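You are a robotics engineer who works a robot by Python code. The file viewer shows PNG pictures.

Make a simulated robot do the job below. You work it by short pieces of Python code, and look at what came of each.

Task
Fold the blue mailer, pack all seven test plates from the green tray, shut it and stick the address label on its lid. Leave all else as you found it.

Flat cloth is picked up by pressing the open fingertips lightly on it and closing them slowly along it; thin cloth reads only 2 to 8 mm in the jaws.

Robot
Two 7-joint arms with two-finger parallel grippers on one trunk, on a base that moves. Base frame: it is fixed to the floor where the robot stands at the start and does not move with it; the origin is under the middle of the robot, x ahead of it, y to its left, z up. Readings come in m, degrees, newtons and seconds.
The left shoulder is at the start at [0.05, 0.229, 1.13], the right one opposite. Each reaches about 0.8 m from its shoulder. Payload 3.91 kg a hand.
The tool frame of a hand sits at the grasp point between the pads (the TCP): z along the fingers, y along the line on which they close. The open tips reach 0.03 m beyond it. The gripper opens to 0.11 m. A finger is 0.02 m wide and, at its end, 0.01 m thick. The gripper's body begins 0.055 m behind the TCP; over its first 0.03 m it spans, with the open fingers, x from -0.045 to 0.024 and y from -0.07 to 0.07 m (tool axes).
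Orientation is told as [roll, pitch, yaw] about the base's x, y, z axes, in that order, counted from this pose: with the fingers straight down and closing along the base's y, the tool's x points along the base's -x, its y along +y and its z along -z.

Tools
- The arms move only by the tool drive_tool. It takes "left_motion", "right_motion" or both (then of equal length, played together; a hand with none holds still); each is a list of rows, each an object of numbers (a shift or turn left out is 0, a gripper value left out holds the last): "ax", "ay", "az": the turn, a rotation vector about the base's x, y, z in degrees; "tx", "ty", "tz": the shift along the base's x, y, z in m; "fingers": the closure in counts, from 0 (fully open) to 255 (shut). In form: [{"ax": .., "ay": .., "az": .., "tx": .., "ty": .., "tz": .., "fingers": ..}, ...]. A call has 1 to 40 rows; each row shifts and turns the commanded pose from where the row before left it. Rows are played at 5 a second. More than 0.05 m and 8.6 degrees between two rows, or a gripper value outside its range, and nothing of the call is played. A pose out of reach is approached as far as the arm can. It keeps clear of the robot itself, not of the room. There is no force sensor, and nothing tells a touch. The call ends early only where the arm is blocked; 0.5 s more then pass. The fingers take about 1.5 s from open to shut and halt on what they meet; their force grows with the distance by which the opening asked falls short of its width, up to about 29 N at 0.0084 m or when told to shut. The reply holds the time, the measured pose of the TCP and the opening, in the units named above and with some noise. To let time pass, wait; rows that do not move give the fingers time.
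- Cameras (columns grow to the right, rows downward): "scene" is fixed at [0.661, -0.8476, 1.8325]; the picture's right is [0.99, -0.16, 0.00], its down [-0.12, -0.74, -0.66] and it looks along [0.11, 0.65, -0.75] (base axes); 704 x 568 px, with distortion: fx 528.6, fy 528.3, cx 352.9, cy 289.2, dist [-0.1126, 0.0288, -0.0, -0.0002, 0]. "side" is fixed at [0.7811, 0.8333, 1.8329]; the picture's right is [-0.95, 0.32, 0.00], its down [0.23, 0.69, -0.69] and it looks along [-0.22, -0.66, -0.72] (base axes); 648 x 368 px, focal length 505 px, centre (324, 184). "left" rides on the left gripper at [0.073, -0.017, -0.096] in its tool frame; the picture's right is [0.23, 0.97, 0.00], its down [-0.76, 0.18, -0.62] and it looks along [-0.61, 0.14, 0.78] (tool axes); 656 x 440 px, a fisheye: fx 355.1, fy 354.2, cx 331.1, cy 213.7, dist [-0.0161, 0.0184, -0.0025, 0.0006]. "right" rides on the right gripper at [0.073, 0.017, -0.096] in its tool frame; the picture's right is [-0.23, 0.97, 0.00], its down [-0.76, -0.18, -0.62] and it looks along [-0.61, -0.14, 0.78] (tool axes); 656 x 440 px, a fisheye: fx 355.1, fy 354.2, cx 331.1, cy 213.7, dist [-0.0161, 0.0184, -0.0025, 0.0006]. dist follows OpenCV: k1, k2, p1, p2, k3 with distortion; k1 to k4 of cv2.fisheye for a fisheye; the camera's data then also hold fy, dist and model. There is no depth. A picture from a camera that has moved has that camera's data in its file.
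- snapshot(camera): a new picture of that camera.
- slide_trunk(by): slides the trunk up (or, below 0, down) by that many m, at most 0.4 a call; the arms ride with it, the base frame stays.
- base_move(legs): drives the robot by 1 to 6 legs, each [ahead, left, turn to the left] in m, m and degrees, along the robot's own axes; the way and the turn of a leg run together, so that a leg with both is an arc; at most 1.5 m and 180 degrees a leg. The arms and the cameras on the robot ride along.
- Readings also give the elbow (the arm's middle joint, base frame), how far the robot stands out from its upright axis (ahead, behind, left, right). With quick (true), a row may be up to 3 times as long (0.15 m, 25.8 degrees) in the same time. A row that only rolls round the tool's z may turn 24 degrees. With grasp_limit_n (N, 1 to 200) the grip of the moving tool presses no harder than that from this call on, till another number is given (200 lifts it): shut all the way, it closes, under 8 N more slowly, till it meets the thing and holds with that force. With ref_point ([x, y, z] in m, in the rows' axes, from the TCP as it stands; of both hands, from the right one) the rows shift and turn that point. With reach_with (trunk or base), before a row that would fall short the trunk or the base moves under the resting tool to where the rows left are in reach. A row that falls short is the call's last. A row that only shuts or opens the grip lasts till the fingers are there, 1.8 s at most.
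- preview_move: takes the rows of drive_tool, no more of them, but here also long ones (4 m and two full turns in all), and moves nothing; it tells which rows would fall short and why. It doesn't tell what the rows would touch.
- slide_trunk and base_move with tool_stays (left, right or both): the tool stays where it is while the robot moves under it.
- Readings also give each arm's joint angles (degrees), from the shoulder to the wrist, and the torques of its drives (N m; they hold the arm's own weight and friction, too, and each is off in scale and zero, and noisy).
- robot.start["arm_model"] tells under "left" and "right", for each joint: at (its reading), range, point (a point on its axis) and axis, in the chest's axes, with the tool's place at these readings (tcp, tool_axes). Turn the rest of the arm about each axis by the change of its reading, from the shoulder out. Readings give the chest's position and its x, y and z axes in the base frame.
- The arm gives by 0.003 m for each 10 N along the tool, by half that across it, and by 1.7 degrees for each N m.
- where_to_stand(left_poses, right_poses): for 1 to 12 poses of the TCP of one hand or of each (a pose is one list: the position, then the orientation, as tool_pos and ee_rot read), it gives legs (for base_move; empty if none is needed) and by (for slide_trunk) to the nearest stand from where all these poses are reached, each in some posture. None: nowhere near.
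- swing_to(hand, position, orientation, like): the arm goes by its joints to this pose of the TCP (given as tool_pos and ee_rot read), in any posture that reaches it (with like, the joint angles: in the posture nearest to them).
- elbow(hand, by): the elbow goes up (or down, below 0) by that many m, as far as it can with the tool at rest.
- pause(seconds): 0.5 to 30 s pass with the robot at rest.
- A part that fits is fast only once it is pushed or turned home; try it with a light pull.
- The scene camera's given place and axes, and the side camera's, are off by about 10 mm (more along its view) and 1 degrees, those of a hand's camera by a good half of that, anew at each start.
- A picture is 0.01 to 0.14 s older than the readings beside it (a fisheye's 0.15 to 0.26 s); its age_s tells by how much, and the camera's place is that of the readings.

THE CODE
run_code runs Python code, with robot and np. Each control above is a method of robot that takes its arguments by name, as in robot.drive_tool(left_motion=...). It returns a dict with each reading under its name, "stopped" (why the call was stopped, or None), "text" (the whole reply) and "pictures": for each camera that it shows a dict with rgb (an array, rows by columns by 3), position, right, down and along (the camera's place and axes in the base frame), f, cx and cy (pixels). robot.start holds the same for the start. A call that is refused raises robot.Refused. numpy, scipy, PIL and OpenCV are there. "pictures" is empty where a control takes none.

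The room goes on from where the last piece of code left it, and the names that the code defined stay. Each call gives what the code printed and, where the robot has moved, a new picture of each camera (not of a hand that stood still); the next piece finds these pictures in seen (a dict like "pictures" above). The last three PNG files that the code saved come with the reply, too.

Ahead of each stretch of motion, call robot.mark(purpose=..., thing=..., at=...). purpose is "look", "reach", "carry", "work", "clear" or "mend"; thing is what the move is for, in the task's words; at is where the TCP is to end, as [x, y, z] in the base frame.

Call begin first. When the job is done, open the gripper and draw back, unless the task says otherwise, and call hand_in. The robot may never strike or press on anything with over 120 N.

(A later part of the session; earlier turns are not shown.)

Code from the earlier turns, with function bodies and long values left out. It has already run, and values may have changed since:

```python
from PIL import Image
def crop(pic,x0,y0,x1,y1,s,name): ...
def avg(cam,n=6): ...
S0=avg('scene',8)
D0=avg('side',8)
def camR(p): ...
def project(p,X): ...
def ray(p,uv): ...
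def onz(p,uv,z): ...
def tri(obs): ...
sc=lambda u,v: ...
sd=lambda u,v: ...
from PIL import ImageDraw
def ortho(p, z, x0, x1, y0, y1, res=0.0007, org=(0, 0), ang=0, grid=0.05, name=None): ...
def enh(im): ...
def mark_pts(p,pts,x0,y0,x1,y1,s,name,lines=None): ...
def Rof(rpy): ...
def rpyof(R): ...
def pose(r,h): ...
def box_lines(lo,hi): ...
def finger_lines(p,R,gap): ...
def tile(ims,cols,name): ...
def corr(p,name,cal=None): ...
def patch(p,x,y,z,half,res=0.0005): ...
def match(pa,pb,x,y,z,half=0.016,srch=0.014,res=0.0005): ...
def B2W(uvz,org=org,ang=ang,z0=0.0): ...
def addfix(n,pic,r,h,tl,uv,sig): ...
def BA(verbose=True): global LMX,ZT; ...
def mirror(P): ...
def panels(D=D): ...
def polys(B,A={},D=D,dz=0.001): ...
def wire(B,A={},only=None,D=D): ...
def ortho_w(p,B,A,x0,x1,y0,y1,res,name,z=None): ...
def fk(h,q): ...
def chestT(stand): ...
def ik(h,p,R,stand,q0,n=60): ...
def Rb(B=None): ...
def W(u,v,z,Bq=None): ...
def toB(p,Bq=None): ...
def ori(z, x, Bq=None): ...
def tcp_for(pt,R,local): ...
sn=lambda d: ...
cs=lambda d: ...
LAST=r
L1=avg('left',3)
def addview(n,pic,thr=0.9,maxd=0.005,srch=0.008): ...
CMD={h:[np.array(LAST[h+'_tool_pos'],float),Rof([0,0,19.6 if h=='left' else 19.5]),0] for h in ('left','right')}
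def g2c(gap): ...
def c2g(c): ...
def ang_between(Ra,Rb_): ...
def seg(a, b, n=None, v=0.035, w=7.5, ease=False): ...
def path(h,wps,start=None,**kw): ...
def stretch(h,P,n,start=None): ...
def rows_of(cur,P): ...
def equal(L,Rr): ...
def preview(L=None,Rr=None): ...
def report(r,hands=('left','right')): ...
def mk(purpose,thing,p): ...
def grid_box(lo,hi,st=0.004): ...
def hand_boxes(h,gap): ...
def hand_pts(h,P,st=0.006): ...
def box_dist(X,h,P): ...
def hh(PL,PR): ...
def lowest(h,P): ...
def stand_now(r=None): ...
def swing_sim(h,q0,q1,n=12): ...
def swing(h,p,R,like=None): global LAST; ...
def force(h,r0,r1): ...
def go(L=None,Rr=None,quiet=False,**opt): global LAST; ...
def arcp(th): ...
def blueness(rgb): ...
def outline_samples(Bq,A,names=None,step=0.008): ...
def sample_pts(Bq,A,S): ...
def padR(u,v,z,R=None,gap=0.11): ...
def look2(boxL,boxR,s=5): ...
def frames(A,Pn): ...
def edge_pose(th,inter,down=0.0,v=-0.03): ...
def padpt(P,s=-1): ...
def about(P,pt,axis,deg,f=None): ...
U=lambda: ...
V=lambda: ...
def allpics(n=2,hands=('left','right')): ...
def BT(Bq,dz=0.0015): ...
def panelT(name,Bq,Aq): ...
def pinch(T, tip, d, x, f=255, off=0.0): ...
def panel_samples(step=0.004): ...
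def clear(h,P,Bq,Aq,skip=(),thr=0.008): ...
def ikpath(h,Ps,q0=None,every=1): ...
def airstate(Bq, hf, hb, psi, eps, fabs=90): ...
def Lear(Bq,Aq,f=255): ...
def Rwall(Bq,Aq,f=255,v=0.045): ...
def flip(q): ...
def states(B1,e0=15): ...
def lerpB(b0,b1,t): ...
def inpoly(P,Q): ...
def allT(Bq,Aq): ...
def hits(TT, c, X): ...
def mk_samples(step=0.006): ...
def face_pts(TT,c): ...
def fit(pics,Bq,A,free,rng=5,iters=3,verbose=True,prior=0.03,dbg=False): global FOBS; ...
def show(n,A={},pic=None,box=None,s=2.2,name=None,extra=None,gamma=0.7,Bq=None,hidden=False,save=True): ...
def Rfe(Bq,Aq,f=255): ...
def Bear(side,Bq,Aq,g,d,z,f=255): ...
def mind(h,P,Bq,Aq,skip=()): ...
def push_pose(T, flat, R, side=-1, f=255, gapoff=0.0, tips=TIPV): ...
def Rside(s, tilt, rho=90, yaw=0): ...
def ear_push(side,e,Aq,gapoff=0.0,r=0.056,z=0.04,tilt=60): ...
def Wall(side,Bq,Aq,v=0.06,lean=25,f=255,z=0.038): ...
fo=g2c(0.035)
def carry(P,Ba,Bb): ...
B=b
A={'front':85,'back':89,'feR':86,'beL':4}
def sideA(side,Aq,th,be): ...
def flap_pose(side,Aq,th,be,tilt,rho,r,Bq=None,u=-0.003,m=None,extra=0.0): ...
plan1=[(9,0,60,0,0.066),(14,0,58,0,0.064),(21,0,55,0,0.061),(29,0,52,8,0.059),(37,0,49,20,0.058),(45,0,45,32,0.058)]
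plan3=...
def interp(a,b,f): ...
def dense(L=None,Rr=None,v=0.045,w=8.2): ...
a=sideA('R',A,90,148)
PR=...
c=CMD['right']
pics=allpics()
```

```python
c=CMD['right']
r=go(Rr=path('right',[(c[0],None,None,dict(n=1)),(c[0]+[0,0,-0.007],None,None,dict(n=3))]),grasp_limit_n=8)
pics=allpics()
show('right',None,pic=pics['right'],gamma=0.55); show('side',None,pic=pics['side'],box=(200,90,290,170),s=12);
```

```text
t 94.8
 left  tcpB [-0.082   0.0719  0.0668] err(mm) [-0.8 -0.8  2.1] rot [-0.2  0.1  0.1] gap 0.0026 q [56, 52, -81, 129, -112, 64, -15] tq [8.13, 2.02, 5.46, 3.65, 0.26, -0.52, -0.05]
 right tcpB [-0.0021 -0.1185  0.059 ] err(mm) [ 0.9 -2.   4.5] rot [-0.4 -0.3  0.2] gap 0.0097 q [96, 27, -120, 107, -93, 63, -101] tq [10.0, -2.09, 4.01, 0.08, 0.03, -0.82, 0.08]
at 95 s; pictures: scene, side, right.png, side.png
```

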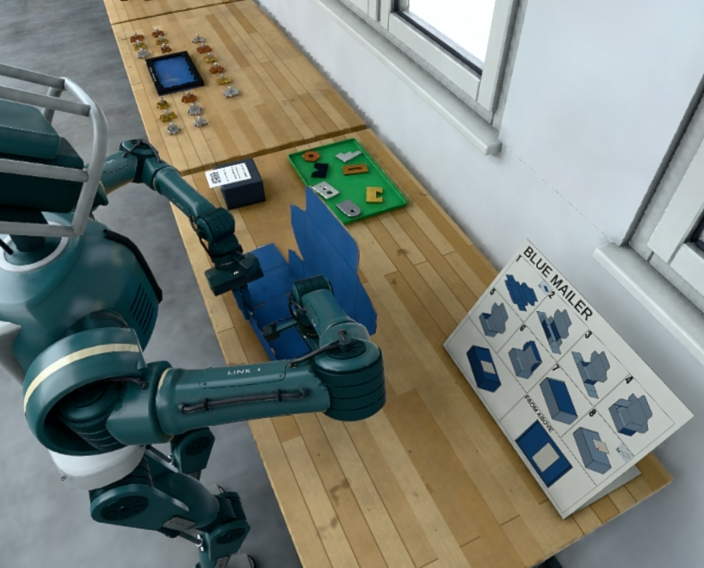

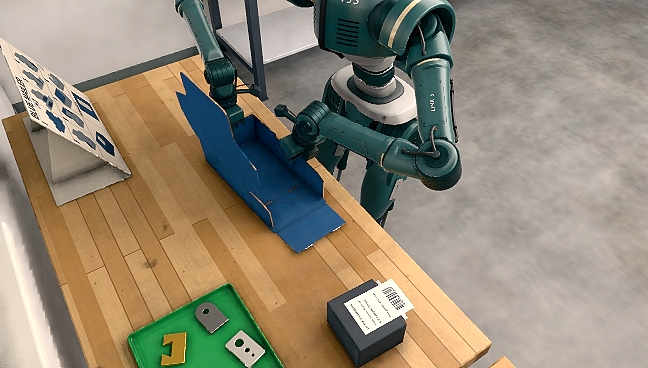

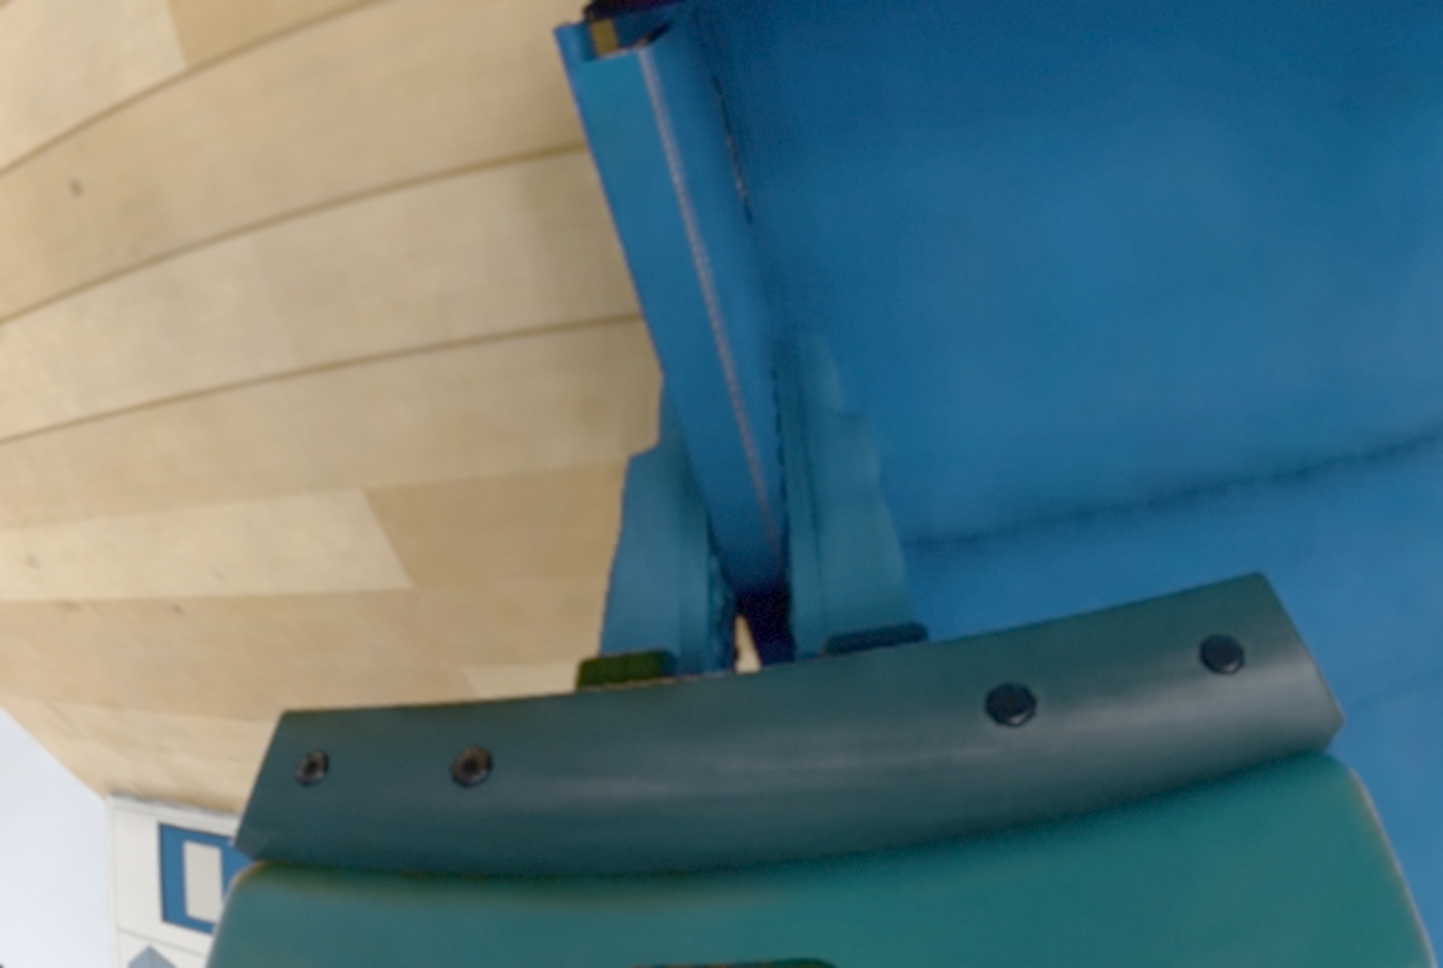

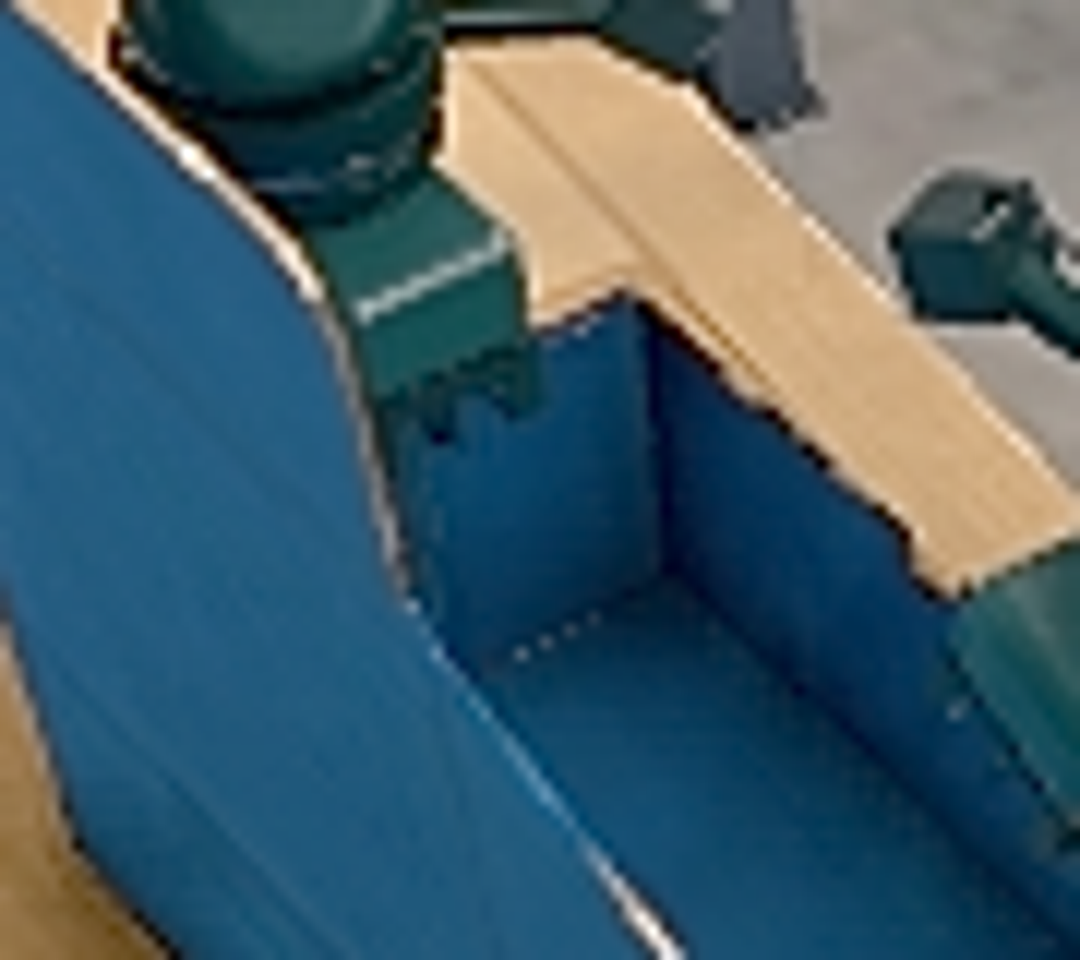

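```python
c=CMD['right']; pr0=pics['right']
r=go(Rr=path('right',[(c[0]+[0,0,-0.010],None,None,dict(n=3))]),grasp_limit_n=6)
pics=allpics(4)
def zoom(p,box,s,g=0.5): return Image.fromarray((255*(p['rgb']/255.)**g).astype(np.uint8)).crop(box).resize((int((box[2]-box[0])*s),int((box[3]-box[1])*s)),Image.BICUBIC)
tile([zoom(pr0,(240,0,380,150),6),zoom(pics['right'],(240,0,380,150),6)],2,'t.png'); show('side',None,pic=pics['side'],box=(200,90,290,170),s=12);
```

```text
t 95.8
 left  tcpB [-0.0821  0.0721  0.0668] err(mm) [-0.9 -0.6  2.1] rot [-0.3  0.1  0.3] gap 0.0026 q [56, 52, -81, 129, -112, 64, -15] tq [8.33, 1.69, 5.68, 3.63, 0.2, -0.62, -0.04]
 right tcpB [-0.0025 -0.1177  0.0487] err(mm) [ 0.5 -1.2  4.2] rot [-0.3  0.1  0.3] gap 0.0098 q [95, 26, -120, 106, -94, 62, -101] tq [11.01, -0.95, 4.44, -0.06, 0.07, -0.79, 0.02]
at 96 s; pictures: scene, right, side, t.png, side.png
```

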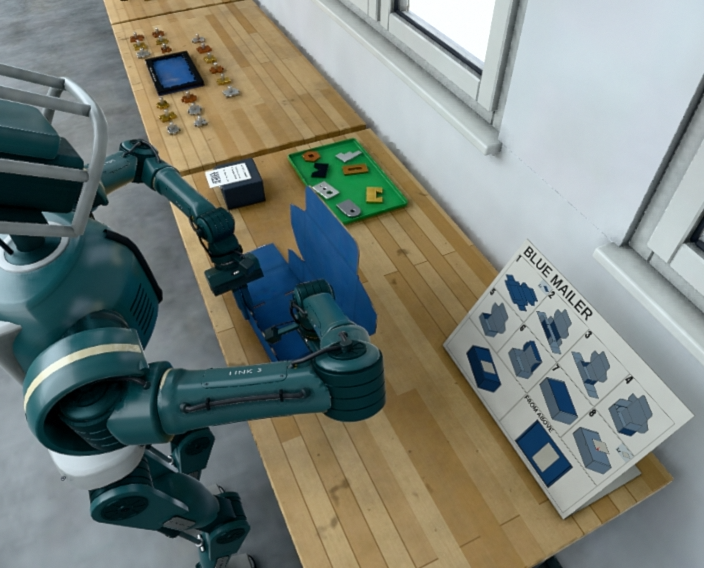

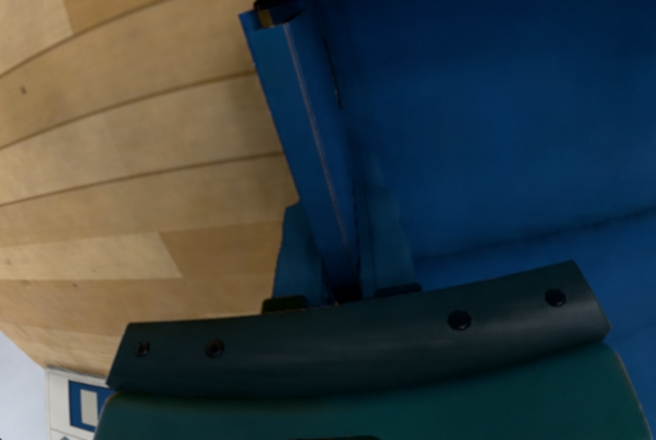

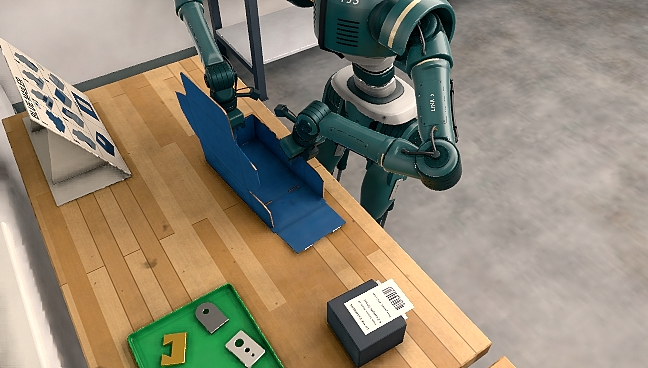

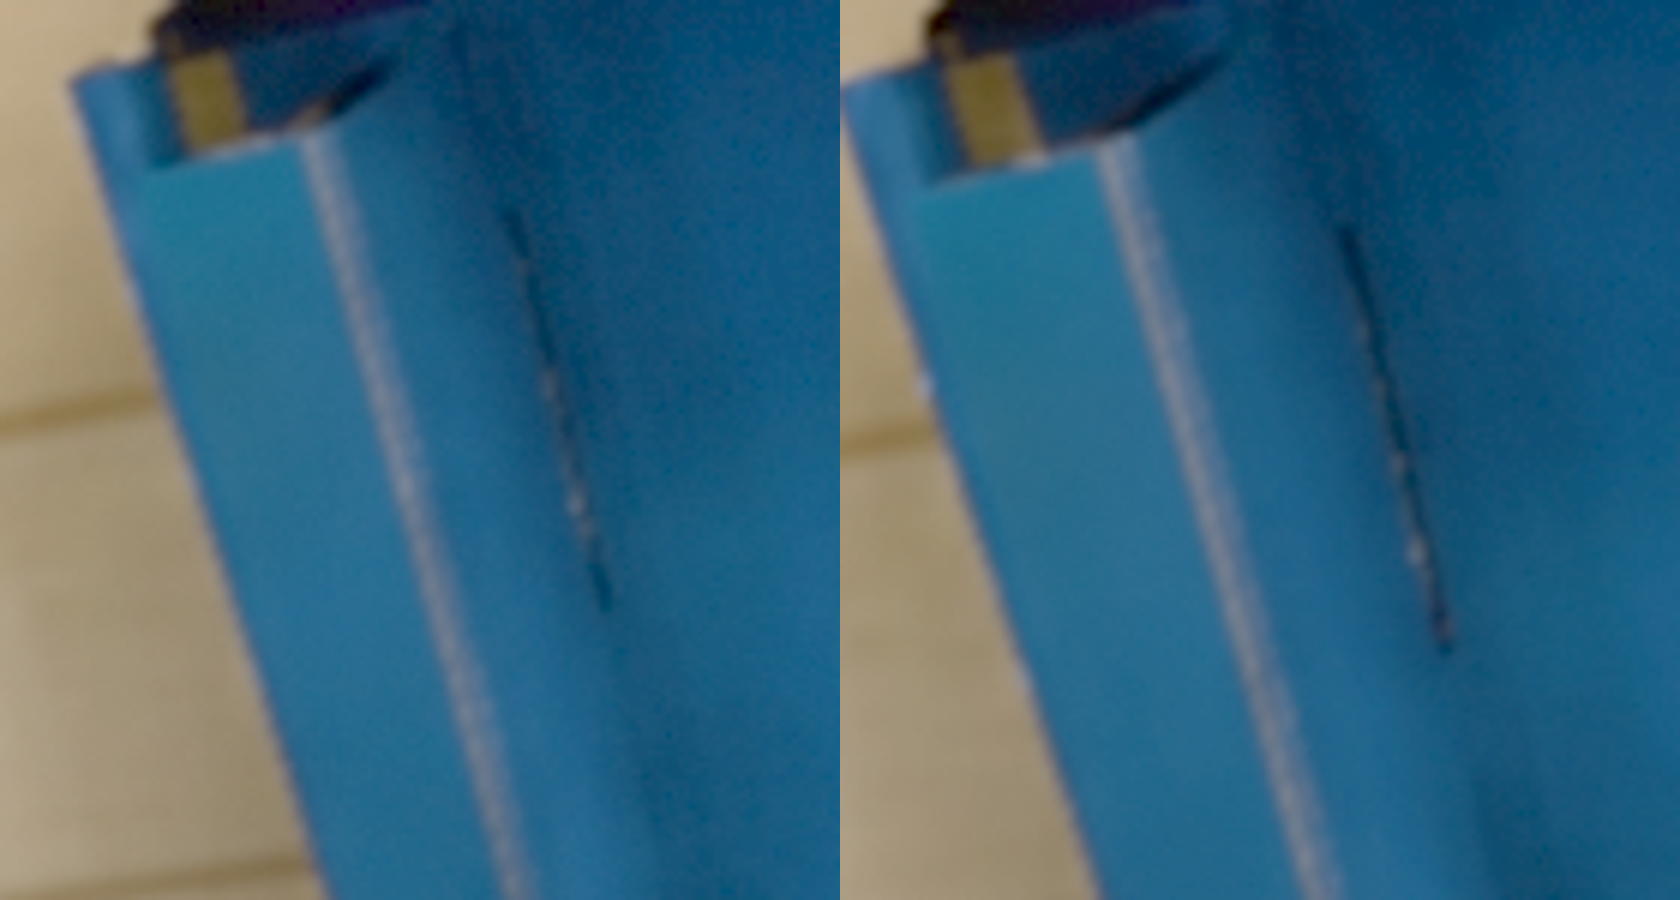

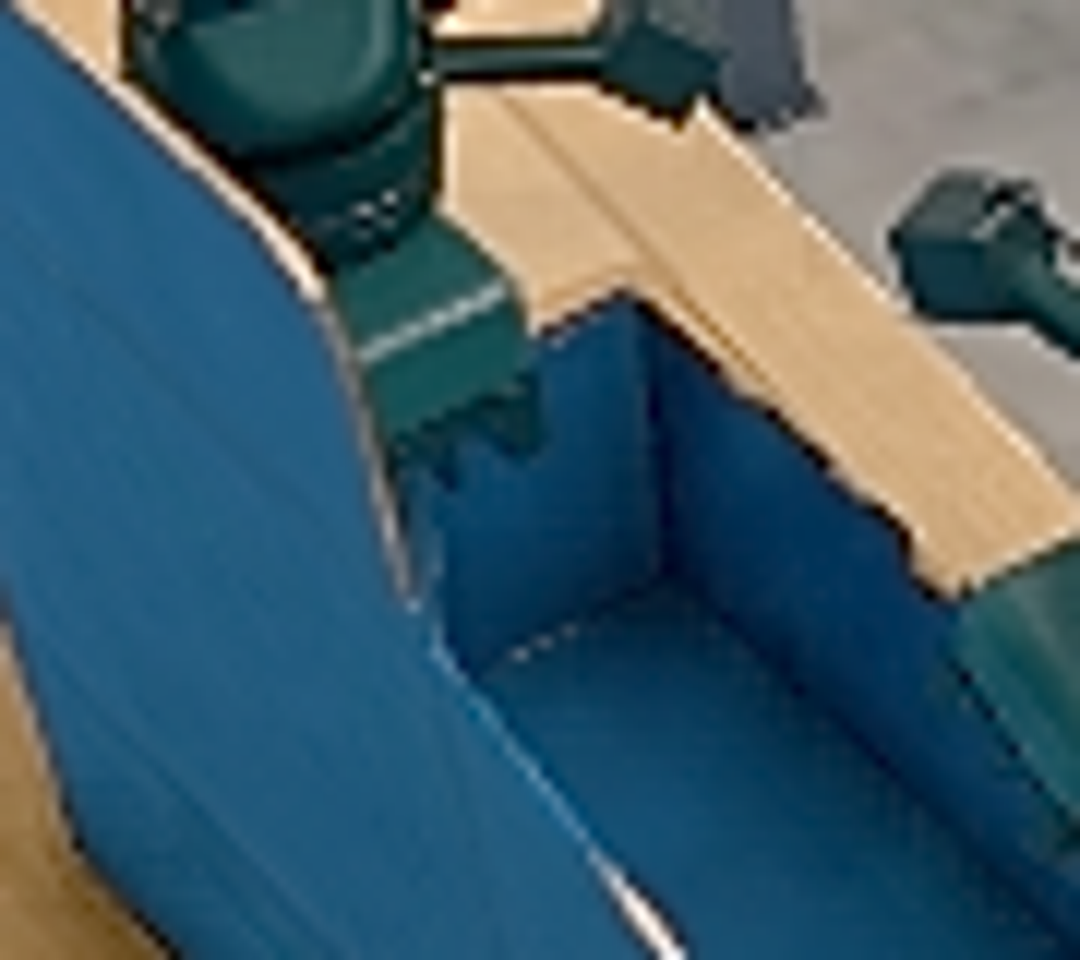

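```python
c=CMD['right']; pr0=pics['right']
r=go(Rr=[[c[0]+[0,0,0.003],c[1],g2c(0.03)],[c[0]+[0,0,0.003],c[1],g2c(0.03)],[c[0]+[0,0,0.003],c[1],g2c(0.03)]],grasp_limit_n=200)
pics=allpics(4)
tile([zoom(pr0,(240,0,420,230),4.5),zoom(pics['right'],(240,0,420,230),4.5)],2,'t.png'); show('side',None,pic=pics['side'],box=(200,90,290,170),s=12);
```

```text
t 96.5
 left  tcpB [-0.0819  0.0728  0.0671] err(mm) [-0.7  0.1  2.4] rot [-0.2  0.1  0. ] gap 0.0026 q [56, 52, -81, 129, -112, 64, -15] tq [7.9, 3.33, 5.68, 3.21, 0.0, -0.28, -0.01]
 right tcpB [-0.0027 -0.116   0.0483] err(mm) [0.3 0.5 0.8] rot [-0.4 -0.   0.3] gap 0.0307 q [95, 26, -120, 106, -94, 62, -101] tq [14.27, 0.3, 5.44, -0.14, 0.0, 0.04, 0.01]
at 97 s; pictures: scene, right, side, t.png, side.png
```

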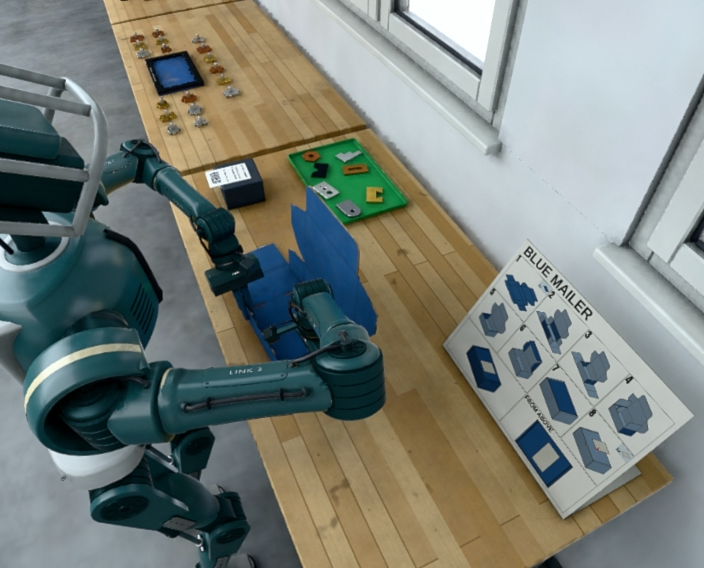

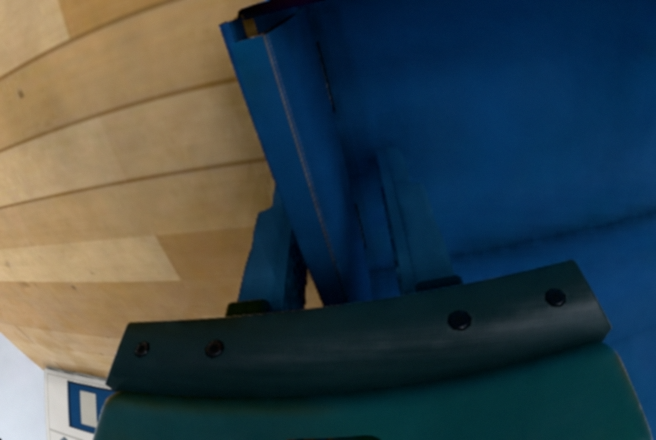

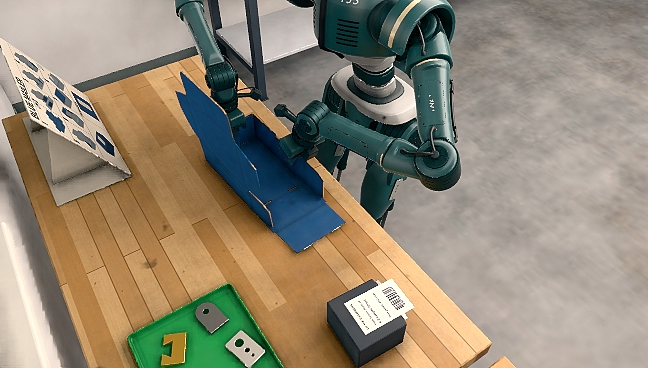

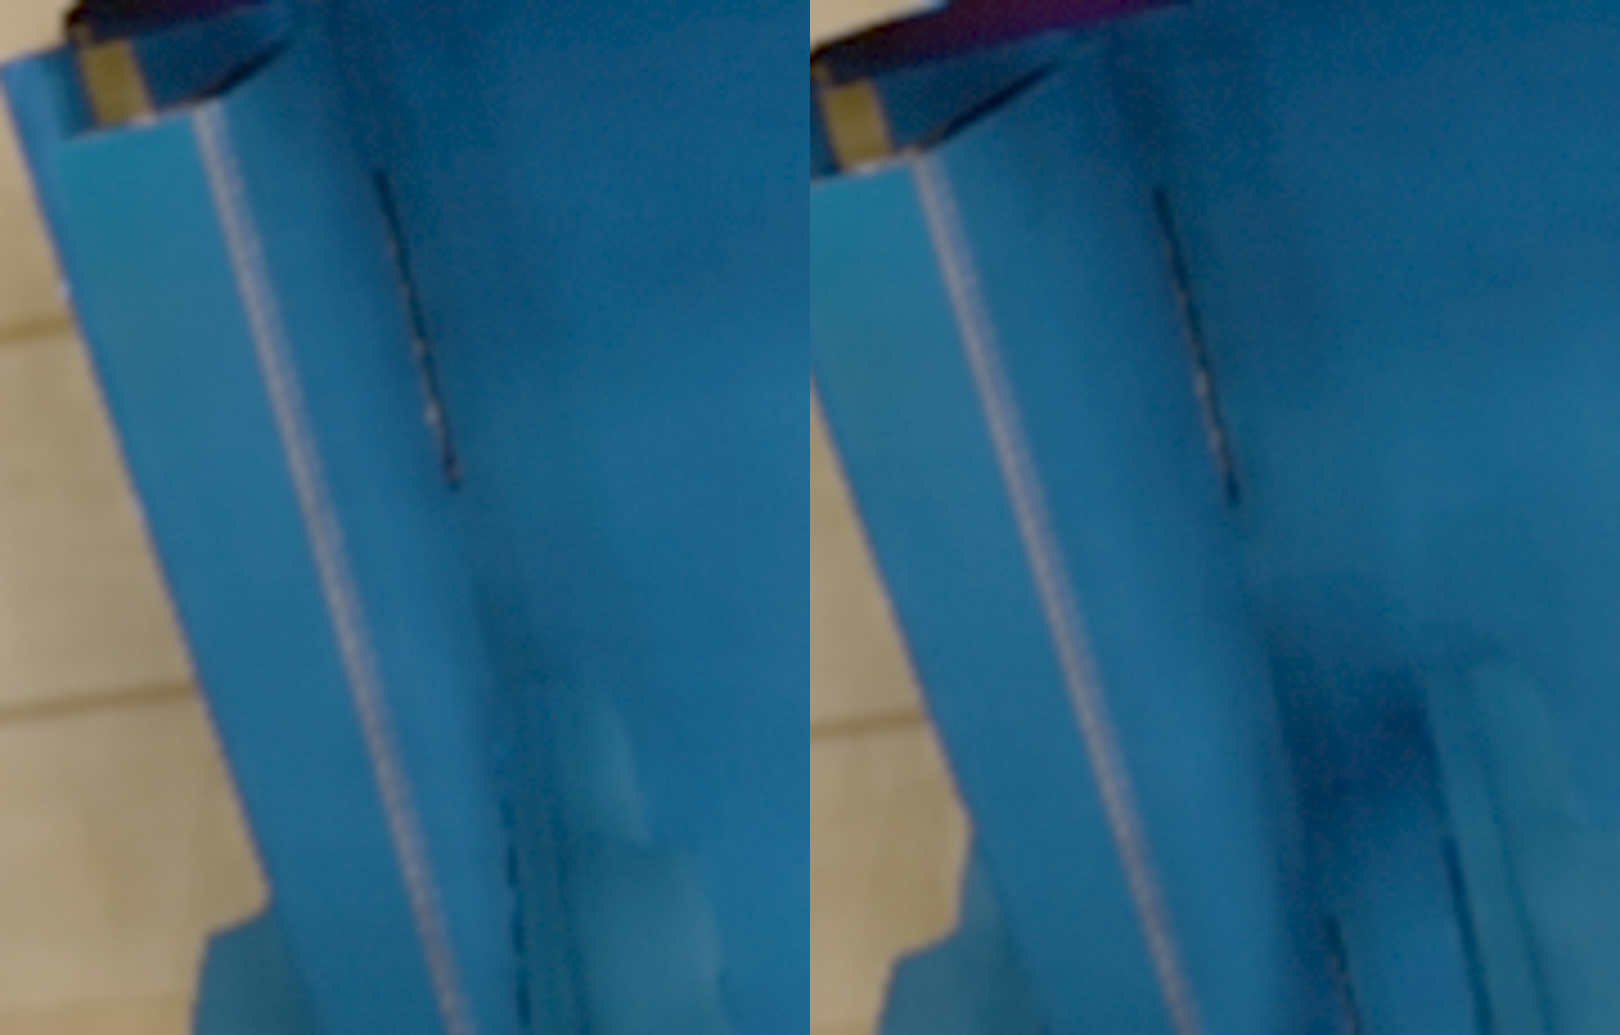

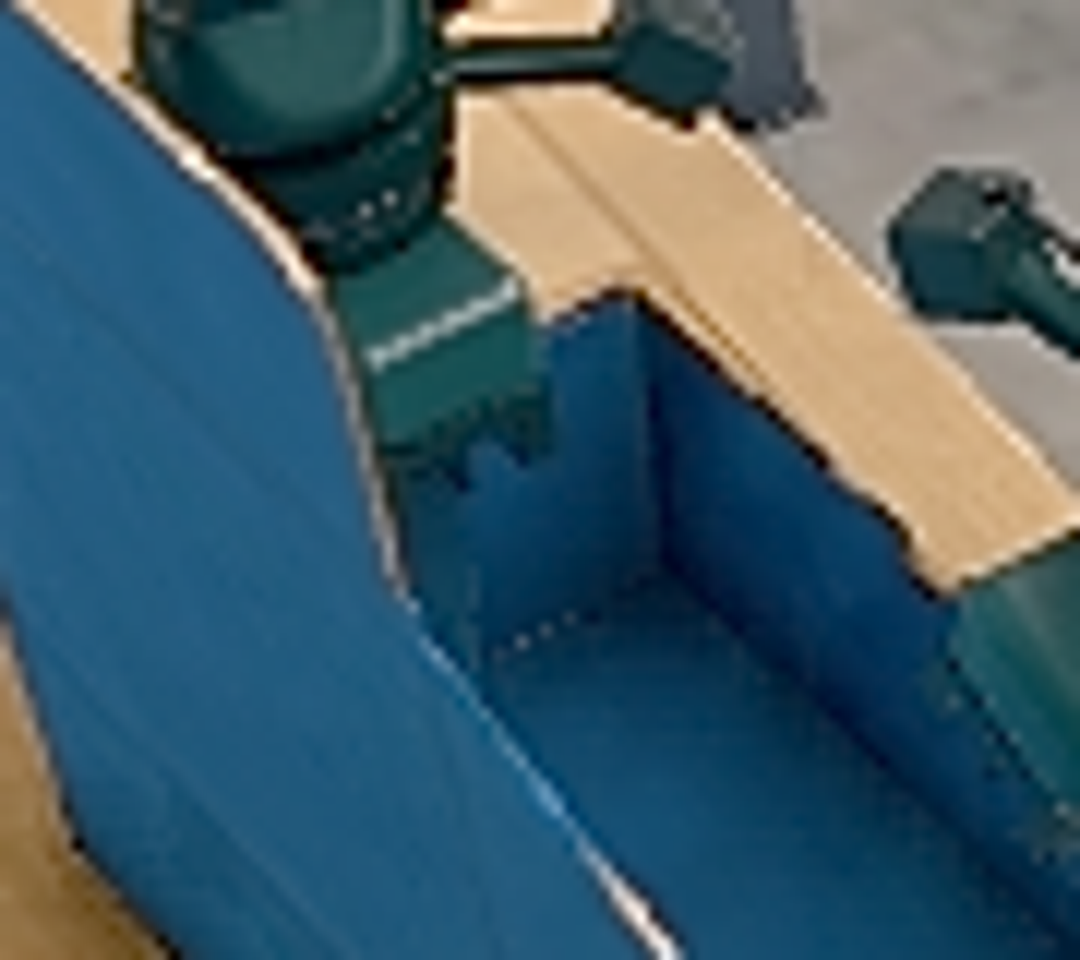

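```python
A=dict(sideA('R',A,88,180),back=86,front=88.5)
b,a=fit(pics,B,A,['x','y','th','back','beL','z'],rng=3,iters=3)
c=CMD['right']; Ph=Wall('R',B,A,f=fo)
PR=path('right',[(c[0]+[0,0,0.08],None,None,dict(n=3)),(Ph[0]-Ph[1][:,2]*0.065,Ph[1],fo,dict(n=12)),(*Ph,dict(n=3))])+[Wall('R',B,A)]
print([x for x in [clear('right',P,B,A,thr=0.005) for P in PR[2:-1]] if x],min(hh(CMD['left'],p)[1] for p in PR))
def Lfe(Bq,Aq,f=255): return pinch(panelT('feL',Bq,Aq),(-0.0795-0.036,0.158),(1,0,0),(0,-1,0),f)
c=CMD['left']; Po=[c[0]+[0,0,0.002],c[1],g2c(0.025)]
PL=[Po]+seg(Po,Lfe(B,A,g2c(0.025)),n=5,ease=True)+[Lfe(B,A)]
es=np.r_[4,11,np.arange(19,124,8),128,131]
PLt=[Lfe(B,dict(A,feL=e)) for e in es]+[Lfe(B,dict(A,feL=e)) for e in (126,118,110,102,94,87)]+[Lfe(B,dict(A,feL=86),g2c(0.035))]
print([x for x in [clear('left',P,B,A,thr=0.005) for P in PL[:-1]] if x],min(hh(p,PR[-1])[1] for p in PL+PLt))
preview(None,PR); preview(PL+PLt,None);
```

```text
fit [0.6559, -0.1405, 20.3445] {'front': 88.5, 'back': 86.5, 'feR': 90.0, 'beL': 2.2, 'beR': 90.0, 'outR': 88.0, 'ridR': 90.0, 'inR': 90.0, 'z': -1.2} n {'scene': 231, 'side': 326, 'left': 18, 'right': 14} med 0.38 sd {'x': 0.1, 'y': 0.3, 'th': 0.2, 'back': 0.0, 'beL': 0.5, 'z': 0.3}
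[] 0.039
[] 0.038
preview 19 rows: every row is in reach
preview 32 rows: every row is in reach
at 97 s; pictures: scene, side
```

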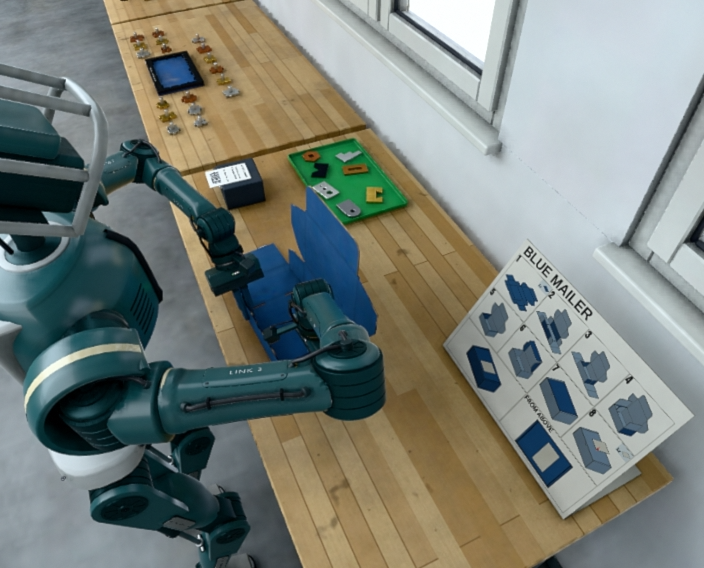

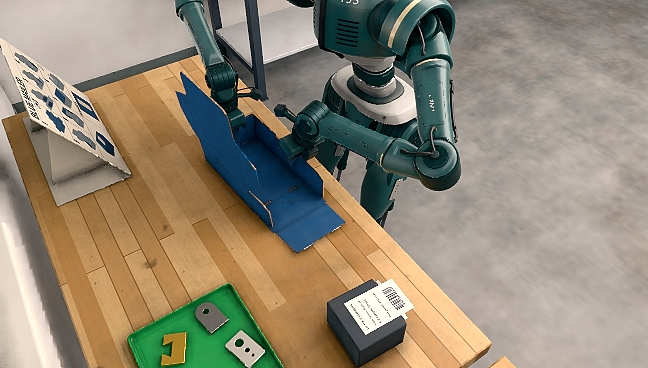

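```python
Bn=[0.6567,-0.1398,20.27]
PR=PR[:3]+[carry(p,B,Bn) for p in PR[3:]]; PL=[carry(p,B,Bn) for p in PL]; PL[0]=Po; PLt=[carry(p,B,Bn) for p in PLt]; B=Bn
mk('reach','blue mailer front wall (hold)',PR[-1][0]); r=go(*dense(None,PR),quiet=True); print(r['right_finger_gap']); pa=avg('right',1)
assert 0.002<r['right_finger_gap']<0.004
mk('reach','blue mailer left front ear',PL[-1][0]); r=go(*dense(PL,None),quiet=True); print(r['left_finger_gap'])
assert 0.002<r['left_finger_gap']<0.004
mk('work','blue mailer left front ear',PLt[-1][0]); r=go(*dense(PLt,None))
```

```text
0.0028
0.0025
t 109.1
 left  tcpB [-0.0408  0.1203  0.0676] err(mm) [-0.4  0.4 -0.9] rot [ 0.  -0.   0.2] gap 0.0353 q [72, 43, -93, 120, -111, 84, -97] tq [10.58, 2.18, 6.41, 2.33, 0.05, 0.1, -0.04]
 right tcpB [-0.0815 -0.0723  0.0669] err(mm) [-0.3  0.3  0.2] rot [-0.3 -0.1 -0. ] gap 0.0024 q [90, 38, -120, 126, -111, 42, 2] tq [11.56, -0.33, 5.18, 1.13, -0.04, -0.37, -0.03]
at 109 s; pictures: scene, right, left, side
```

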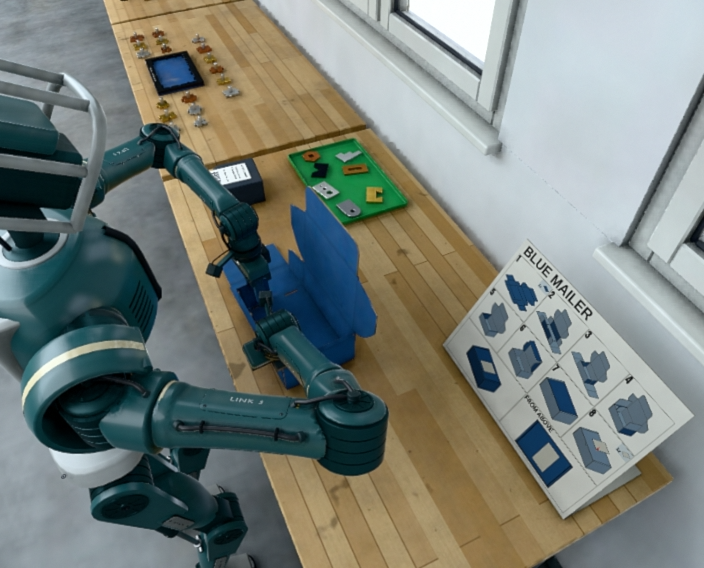

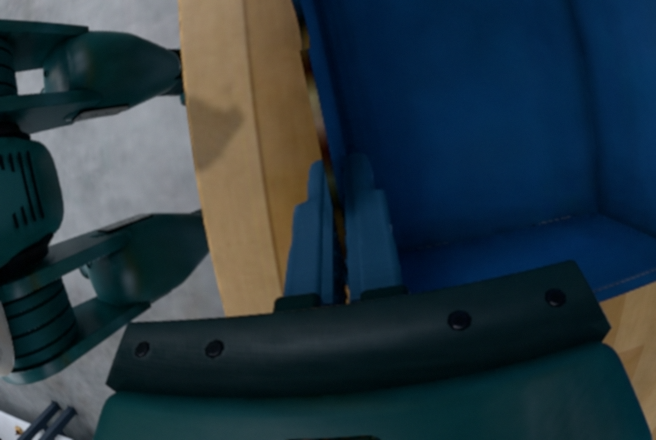

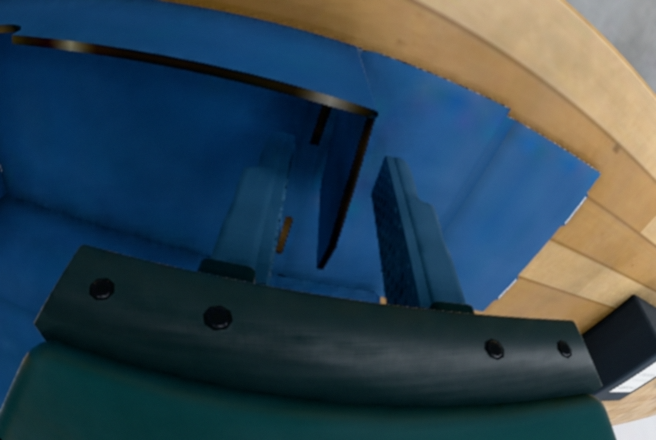

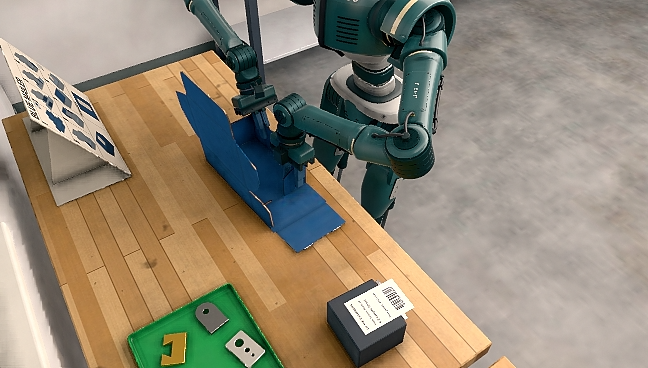

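```python
A.update(feL=86)
def zoomg(p,box,s,g=0.7,step=10):
    im=zoom(p,box,s,g); d=ImageDraw.Draw(im,'RGBA')
    for x in range(int(np.ceil(box[0]/step))*step,box[2],step): d.line([((x-box[0]+.5)*s,0),((x-box[0]+.5)*s,8)],fill=(255,0,0)); d.text(((x-box[0]+.5)*s+2,8),str(x),fill=(255,0,0))
    for y in range(int(np.ceil(box[1]/step))*step,box[3],step): d.line([(0,(y-box[1]+.5)*s),(8,(y-box[1]+.5)*s)],fill=(255,0,0)); d.text((10,(y-box[1]+.5)*s-4),str(y),fill=(255,0,0))
    return im
zoomg(S0,(195,150,275,215),14).save('a.png'); zoomg(D0,(320,270,425,368),11).save('b.png'); zoomg(L1,(255,110,375,230),9).save('c.png')
```

```text
at 109 s; pictures: a.png, b.png, c.png
```

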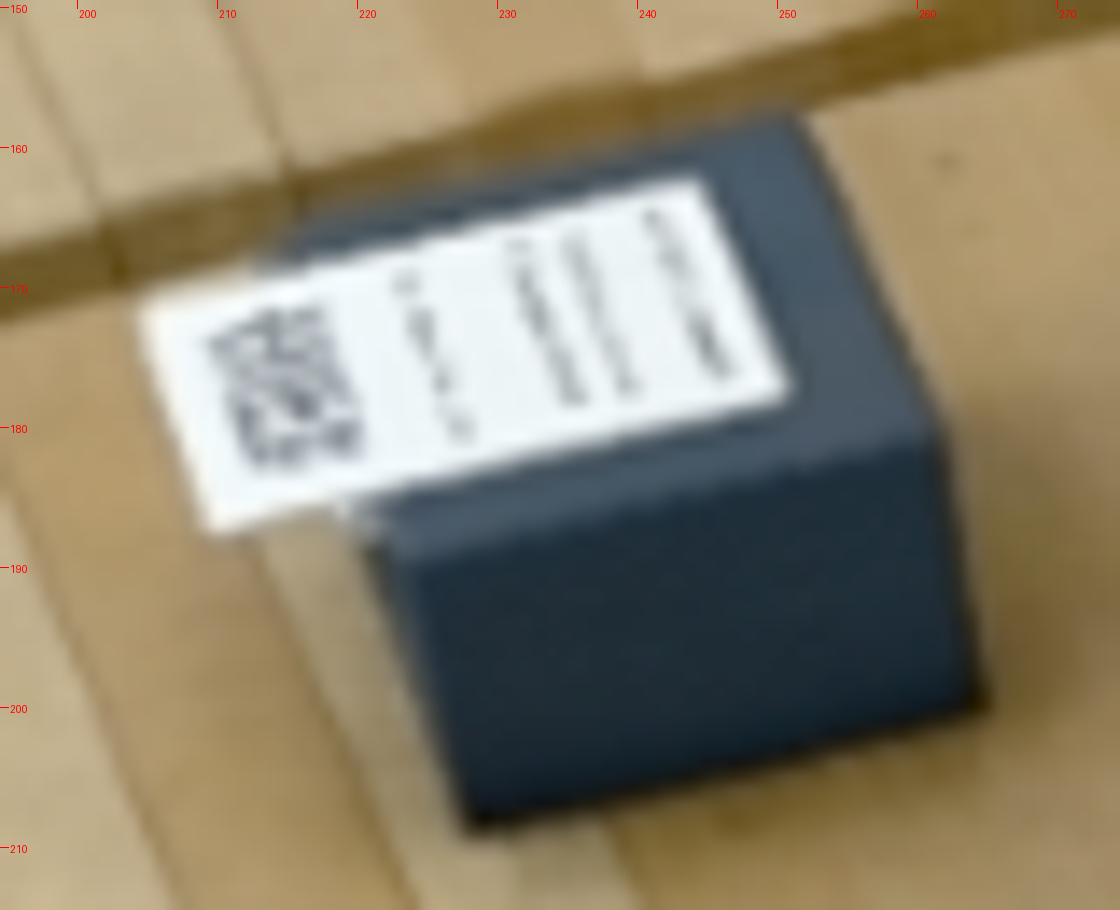

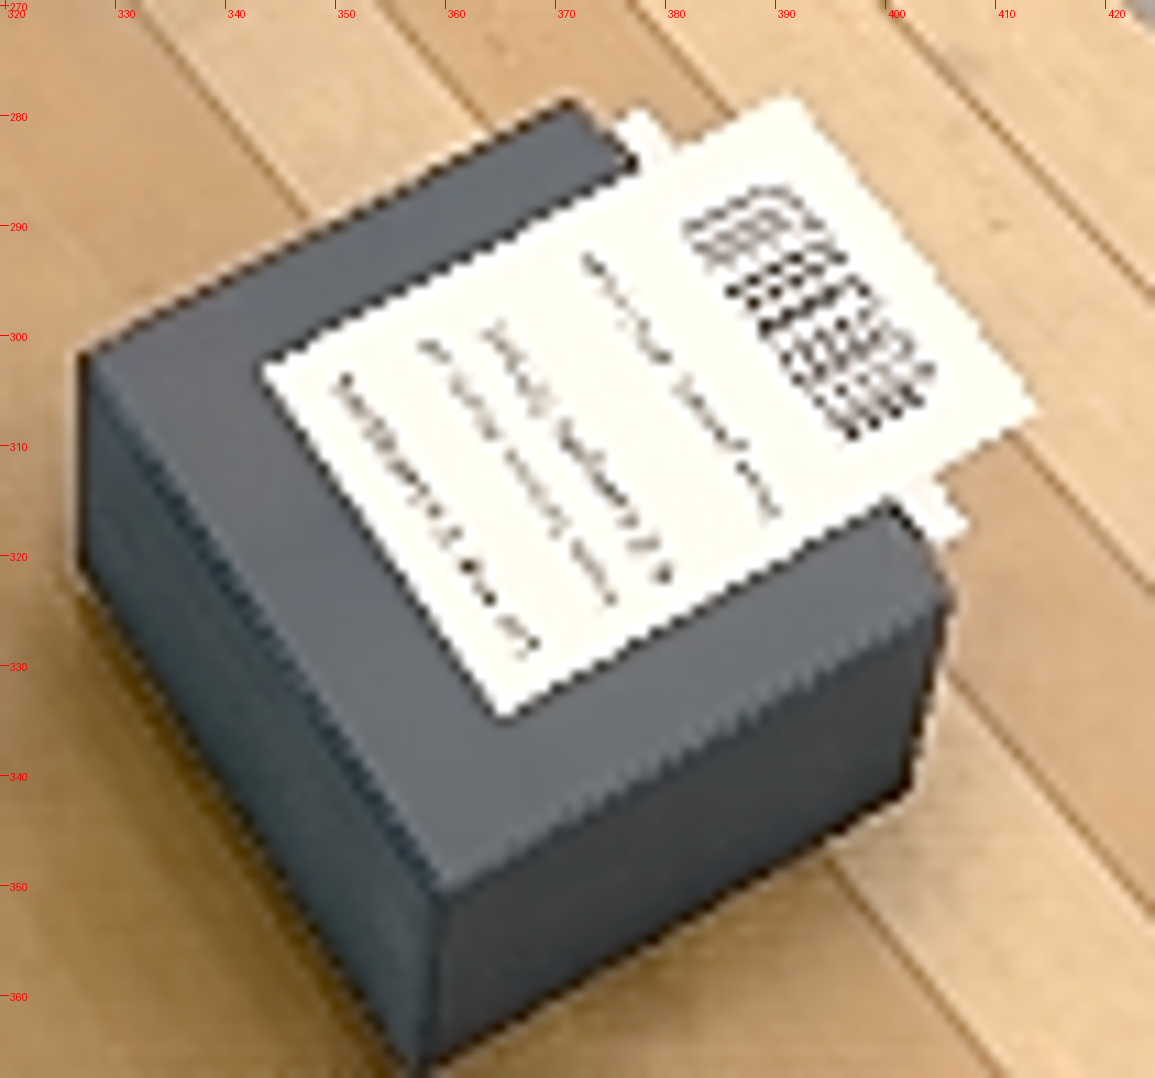

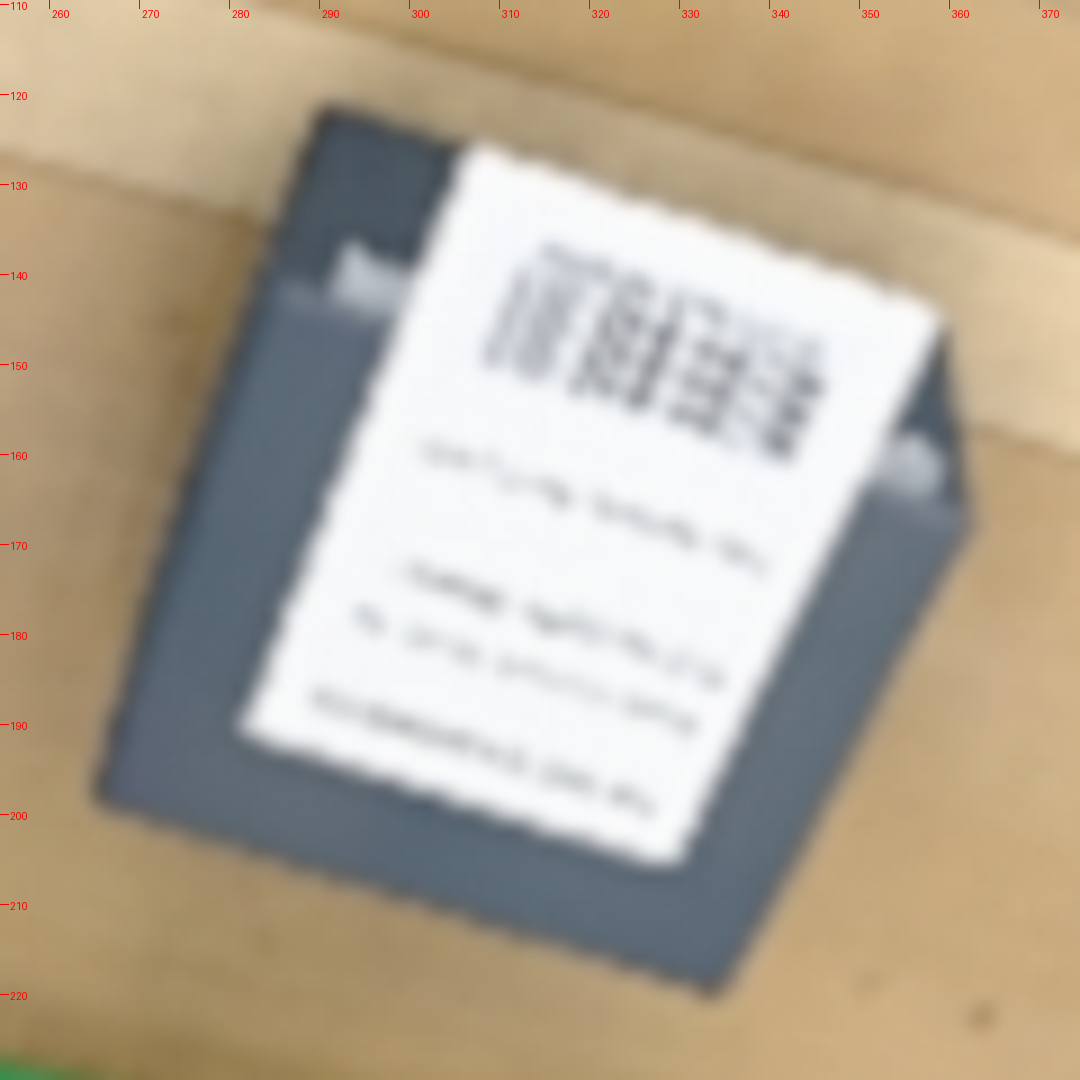

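```python
sa=lambda u,v:(195+u/14-.5,150+v/14-.5); sb=lambda u,v:(320+u/11-.5,270+v/11-.5); sc_=lambda u,v:(255+u/9-.5,110+v/9-.5)
cS,cD,cL=corr(S0,'scene'),corr(D0,'side'),corr(L1,'left')
cor={'lab_nearR':(sa(207,538),sb(790,90),sc_(471,138)),'lab_nearL':(sa(135,303),sb(1040,410),sc_(947,313)),'lab_farR':(sa(796,398),sb(257,368),sc_(235,731)),'lab_farL':(sa(700,174),sb(500,722),sc_(680,870)),
'top_nearR':(sa(405,565),sb(568,98),sc_(265,275)),'top_farR':(sa(945,430),sb(80,355),sc_(90,800)),'top_farL':(sa(797,108),sb(440,895),sc_(720,1002)),'top_nearL':(sa(285,232),sb(955,595),sc_(978,520))}
DP={}
for k,(a_,b_,c_) in cor.items():
    X,e=tri([(cS,a_),(cD,b_),(cL,c_)]); DP[k]=X; print(k,X,np.round(e,1),toB(X))
def obst(h,P,X): d=box_dist(X,h,P); k=min(d,key=d.get); return k,round(d[k],3)
def quadpts(Q,n=12): return np.array([Q[0]*(1-s)*(1-t)+Q[1]*s*(1-t)+Q[2]*s*t+Q[3]*(1-s)*t for s in np.linspace(0,1,n) for t in np.linspace(0,1,n)])
DISP=np.r_[quadpts([DP[k] for k in('top_nearR','top_farR','top_farL','top_nearL')]),quadpts([DP[k] for k in('lab_nearR','lab_farR','lab_farL','lab_nearL')])]
Ps,_=flap_pose('L',A,*plan1[0]); Po=[Ps[0]+V()*0.024,Ps[1],255]
print(obst('left',Po,DISP),obst('left',ear_push('L',0,A,gapoff=0.02)[0],DISP), toB(Po[0]-Po[1][:,2]*0.19))
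print(ikpath('left',[Po]),toB(ik('left',Po[0],Po[1],stand_now(),LAST['left_joint angles'])[2][3]))
```

```text
lab_nearR [0.4709 0.3231 0.9544] [0.1 0.4 0.7] [-0.014   0.4986  0.0739]
lab_nearL [0.4557 0.399  0.9562] [0.3 0.4 0.6] [-0.0019  0.5751  0.0757]
lab_farR [0.5845 0.3464 0.955 ] [0.  0.7 0.8] [0.1007 0.4811 0.0745]
lab_farL [0.5681 0.4239 0.9557] [0.1 0.3 0.5] [0.1122 0.5595 0.0752]
top_nearR [0.509  0.3097 0.952 ] [0.3 0.5 0.9] [0.0171 0.4728 0.0715]
top_farR [0.6128 0.3328 0.9531] [0.2 0.6 0.8] [0.1225 0.4586 0.0726]
top_farL [0.5888 0.4475 0.9535] [0.3 0.9 1.4] [0.1397 0.5745 0.073 ]
top_nearL [0.4842 0.4255 0.9522] [0.3 0.2 0.7] [0.034  0.59   0.0717]
('wrist', -0.008) ('wrist', 0.072) [-0.003   0.4917  0.1199]
[([41, 69, -73, 74, -32, 71, -116], np.float64(0.0))] [-0.2598  0.4935  0.2764]
at 109 s; pictures: none, as the robot has not moved
```

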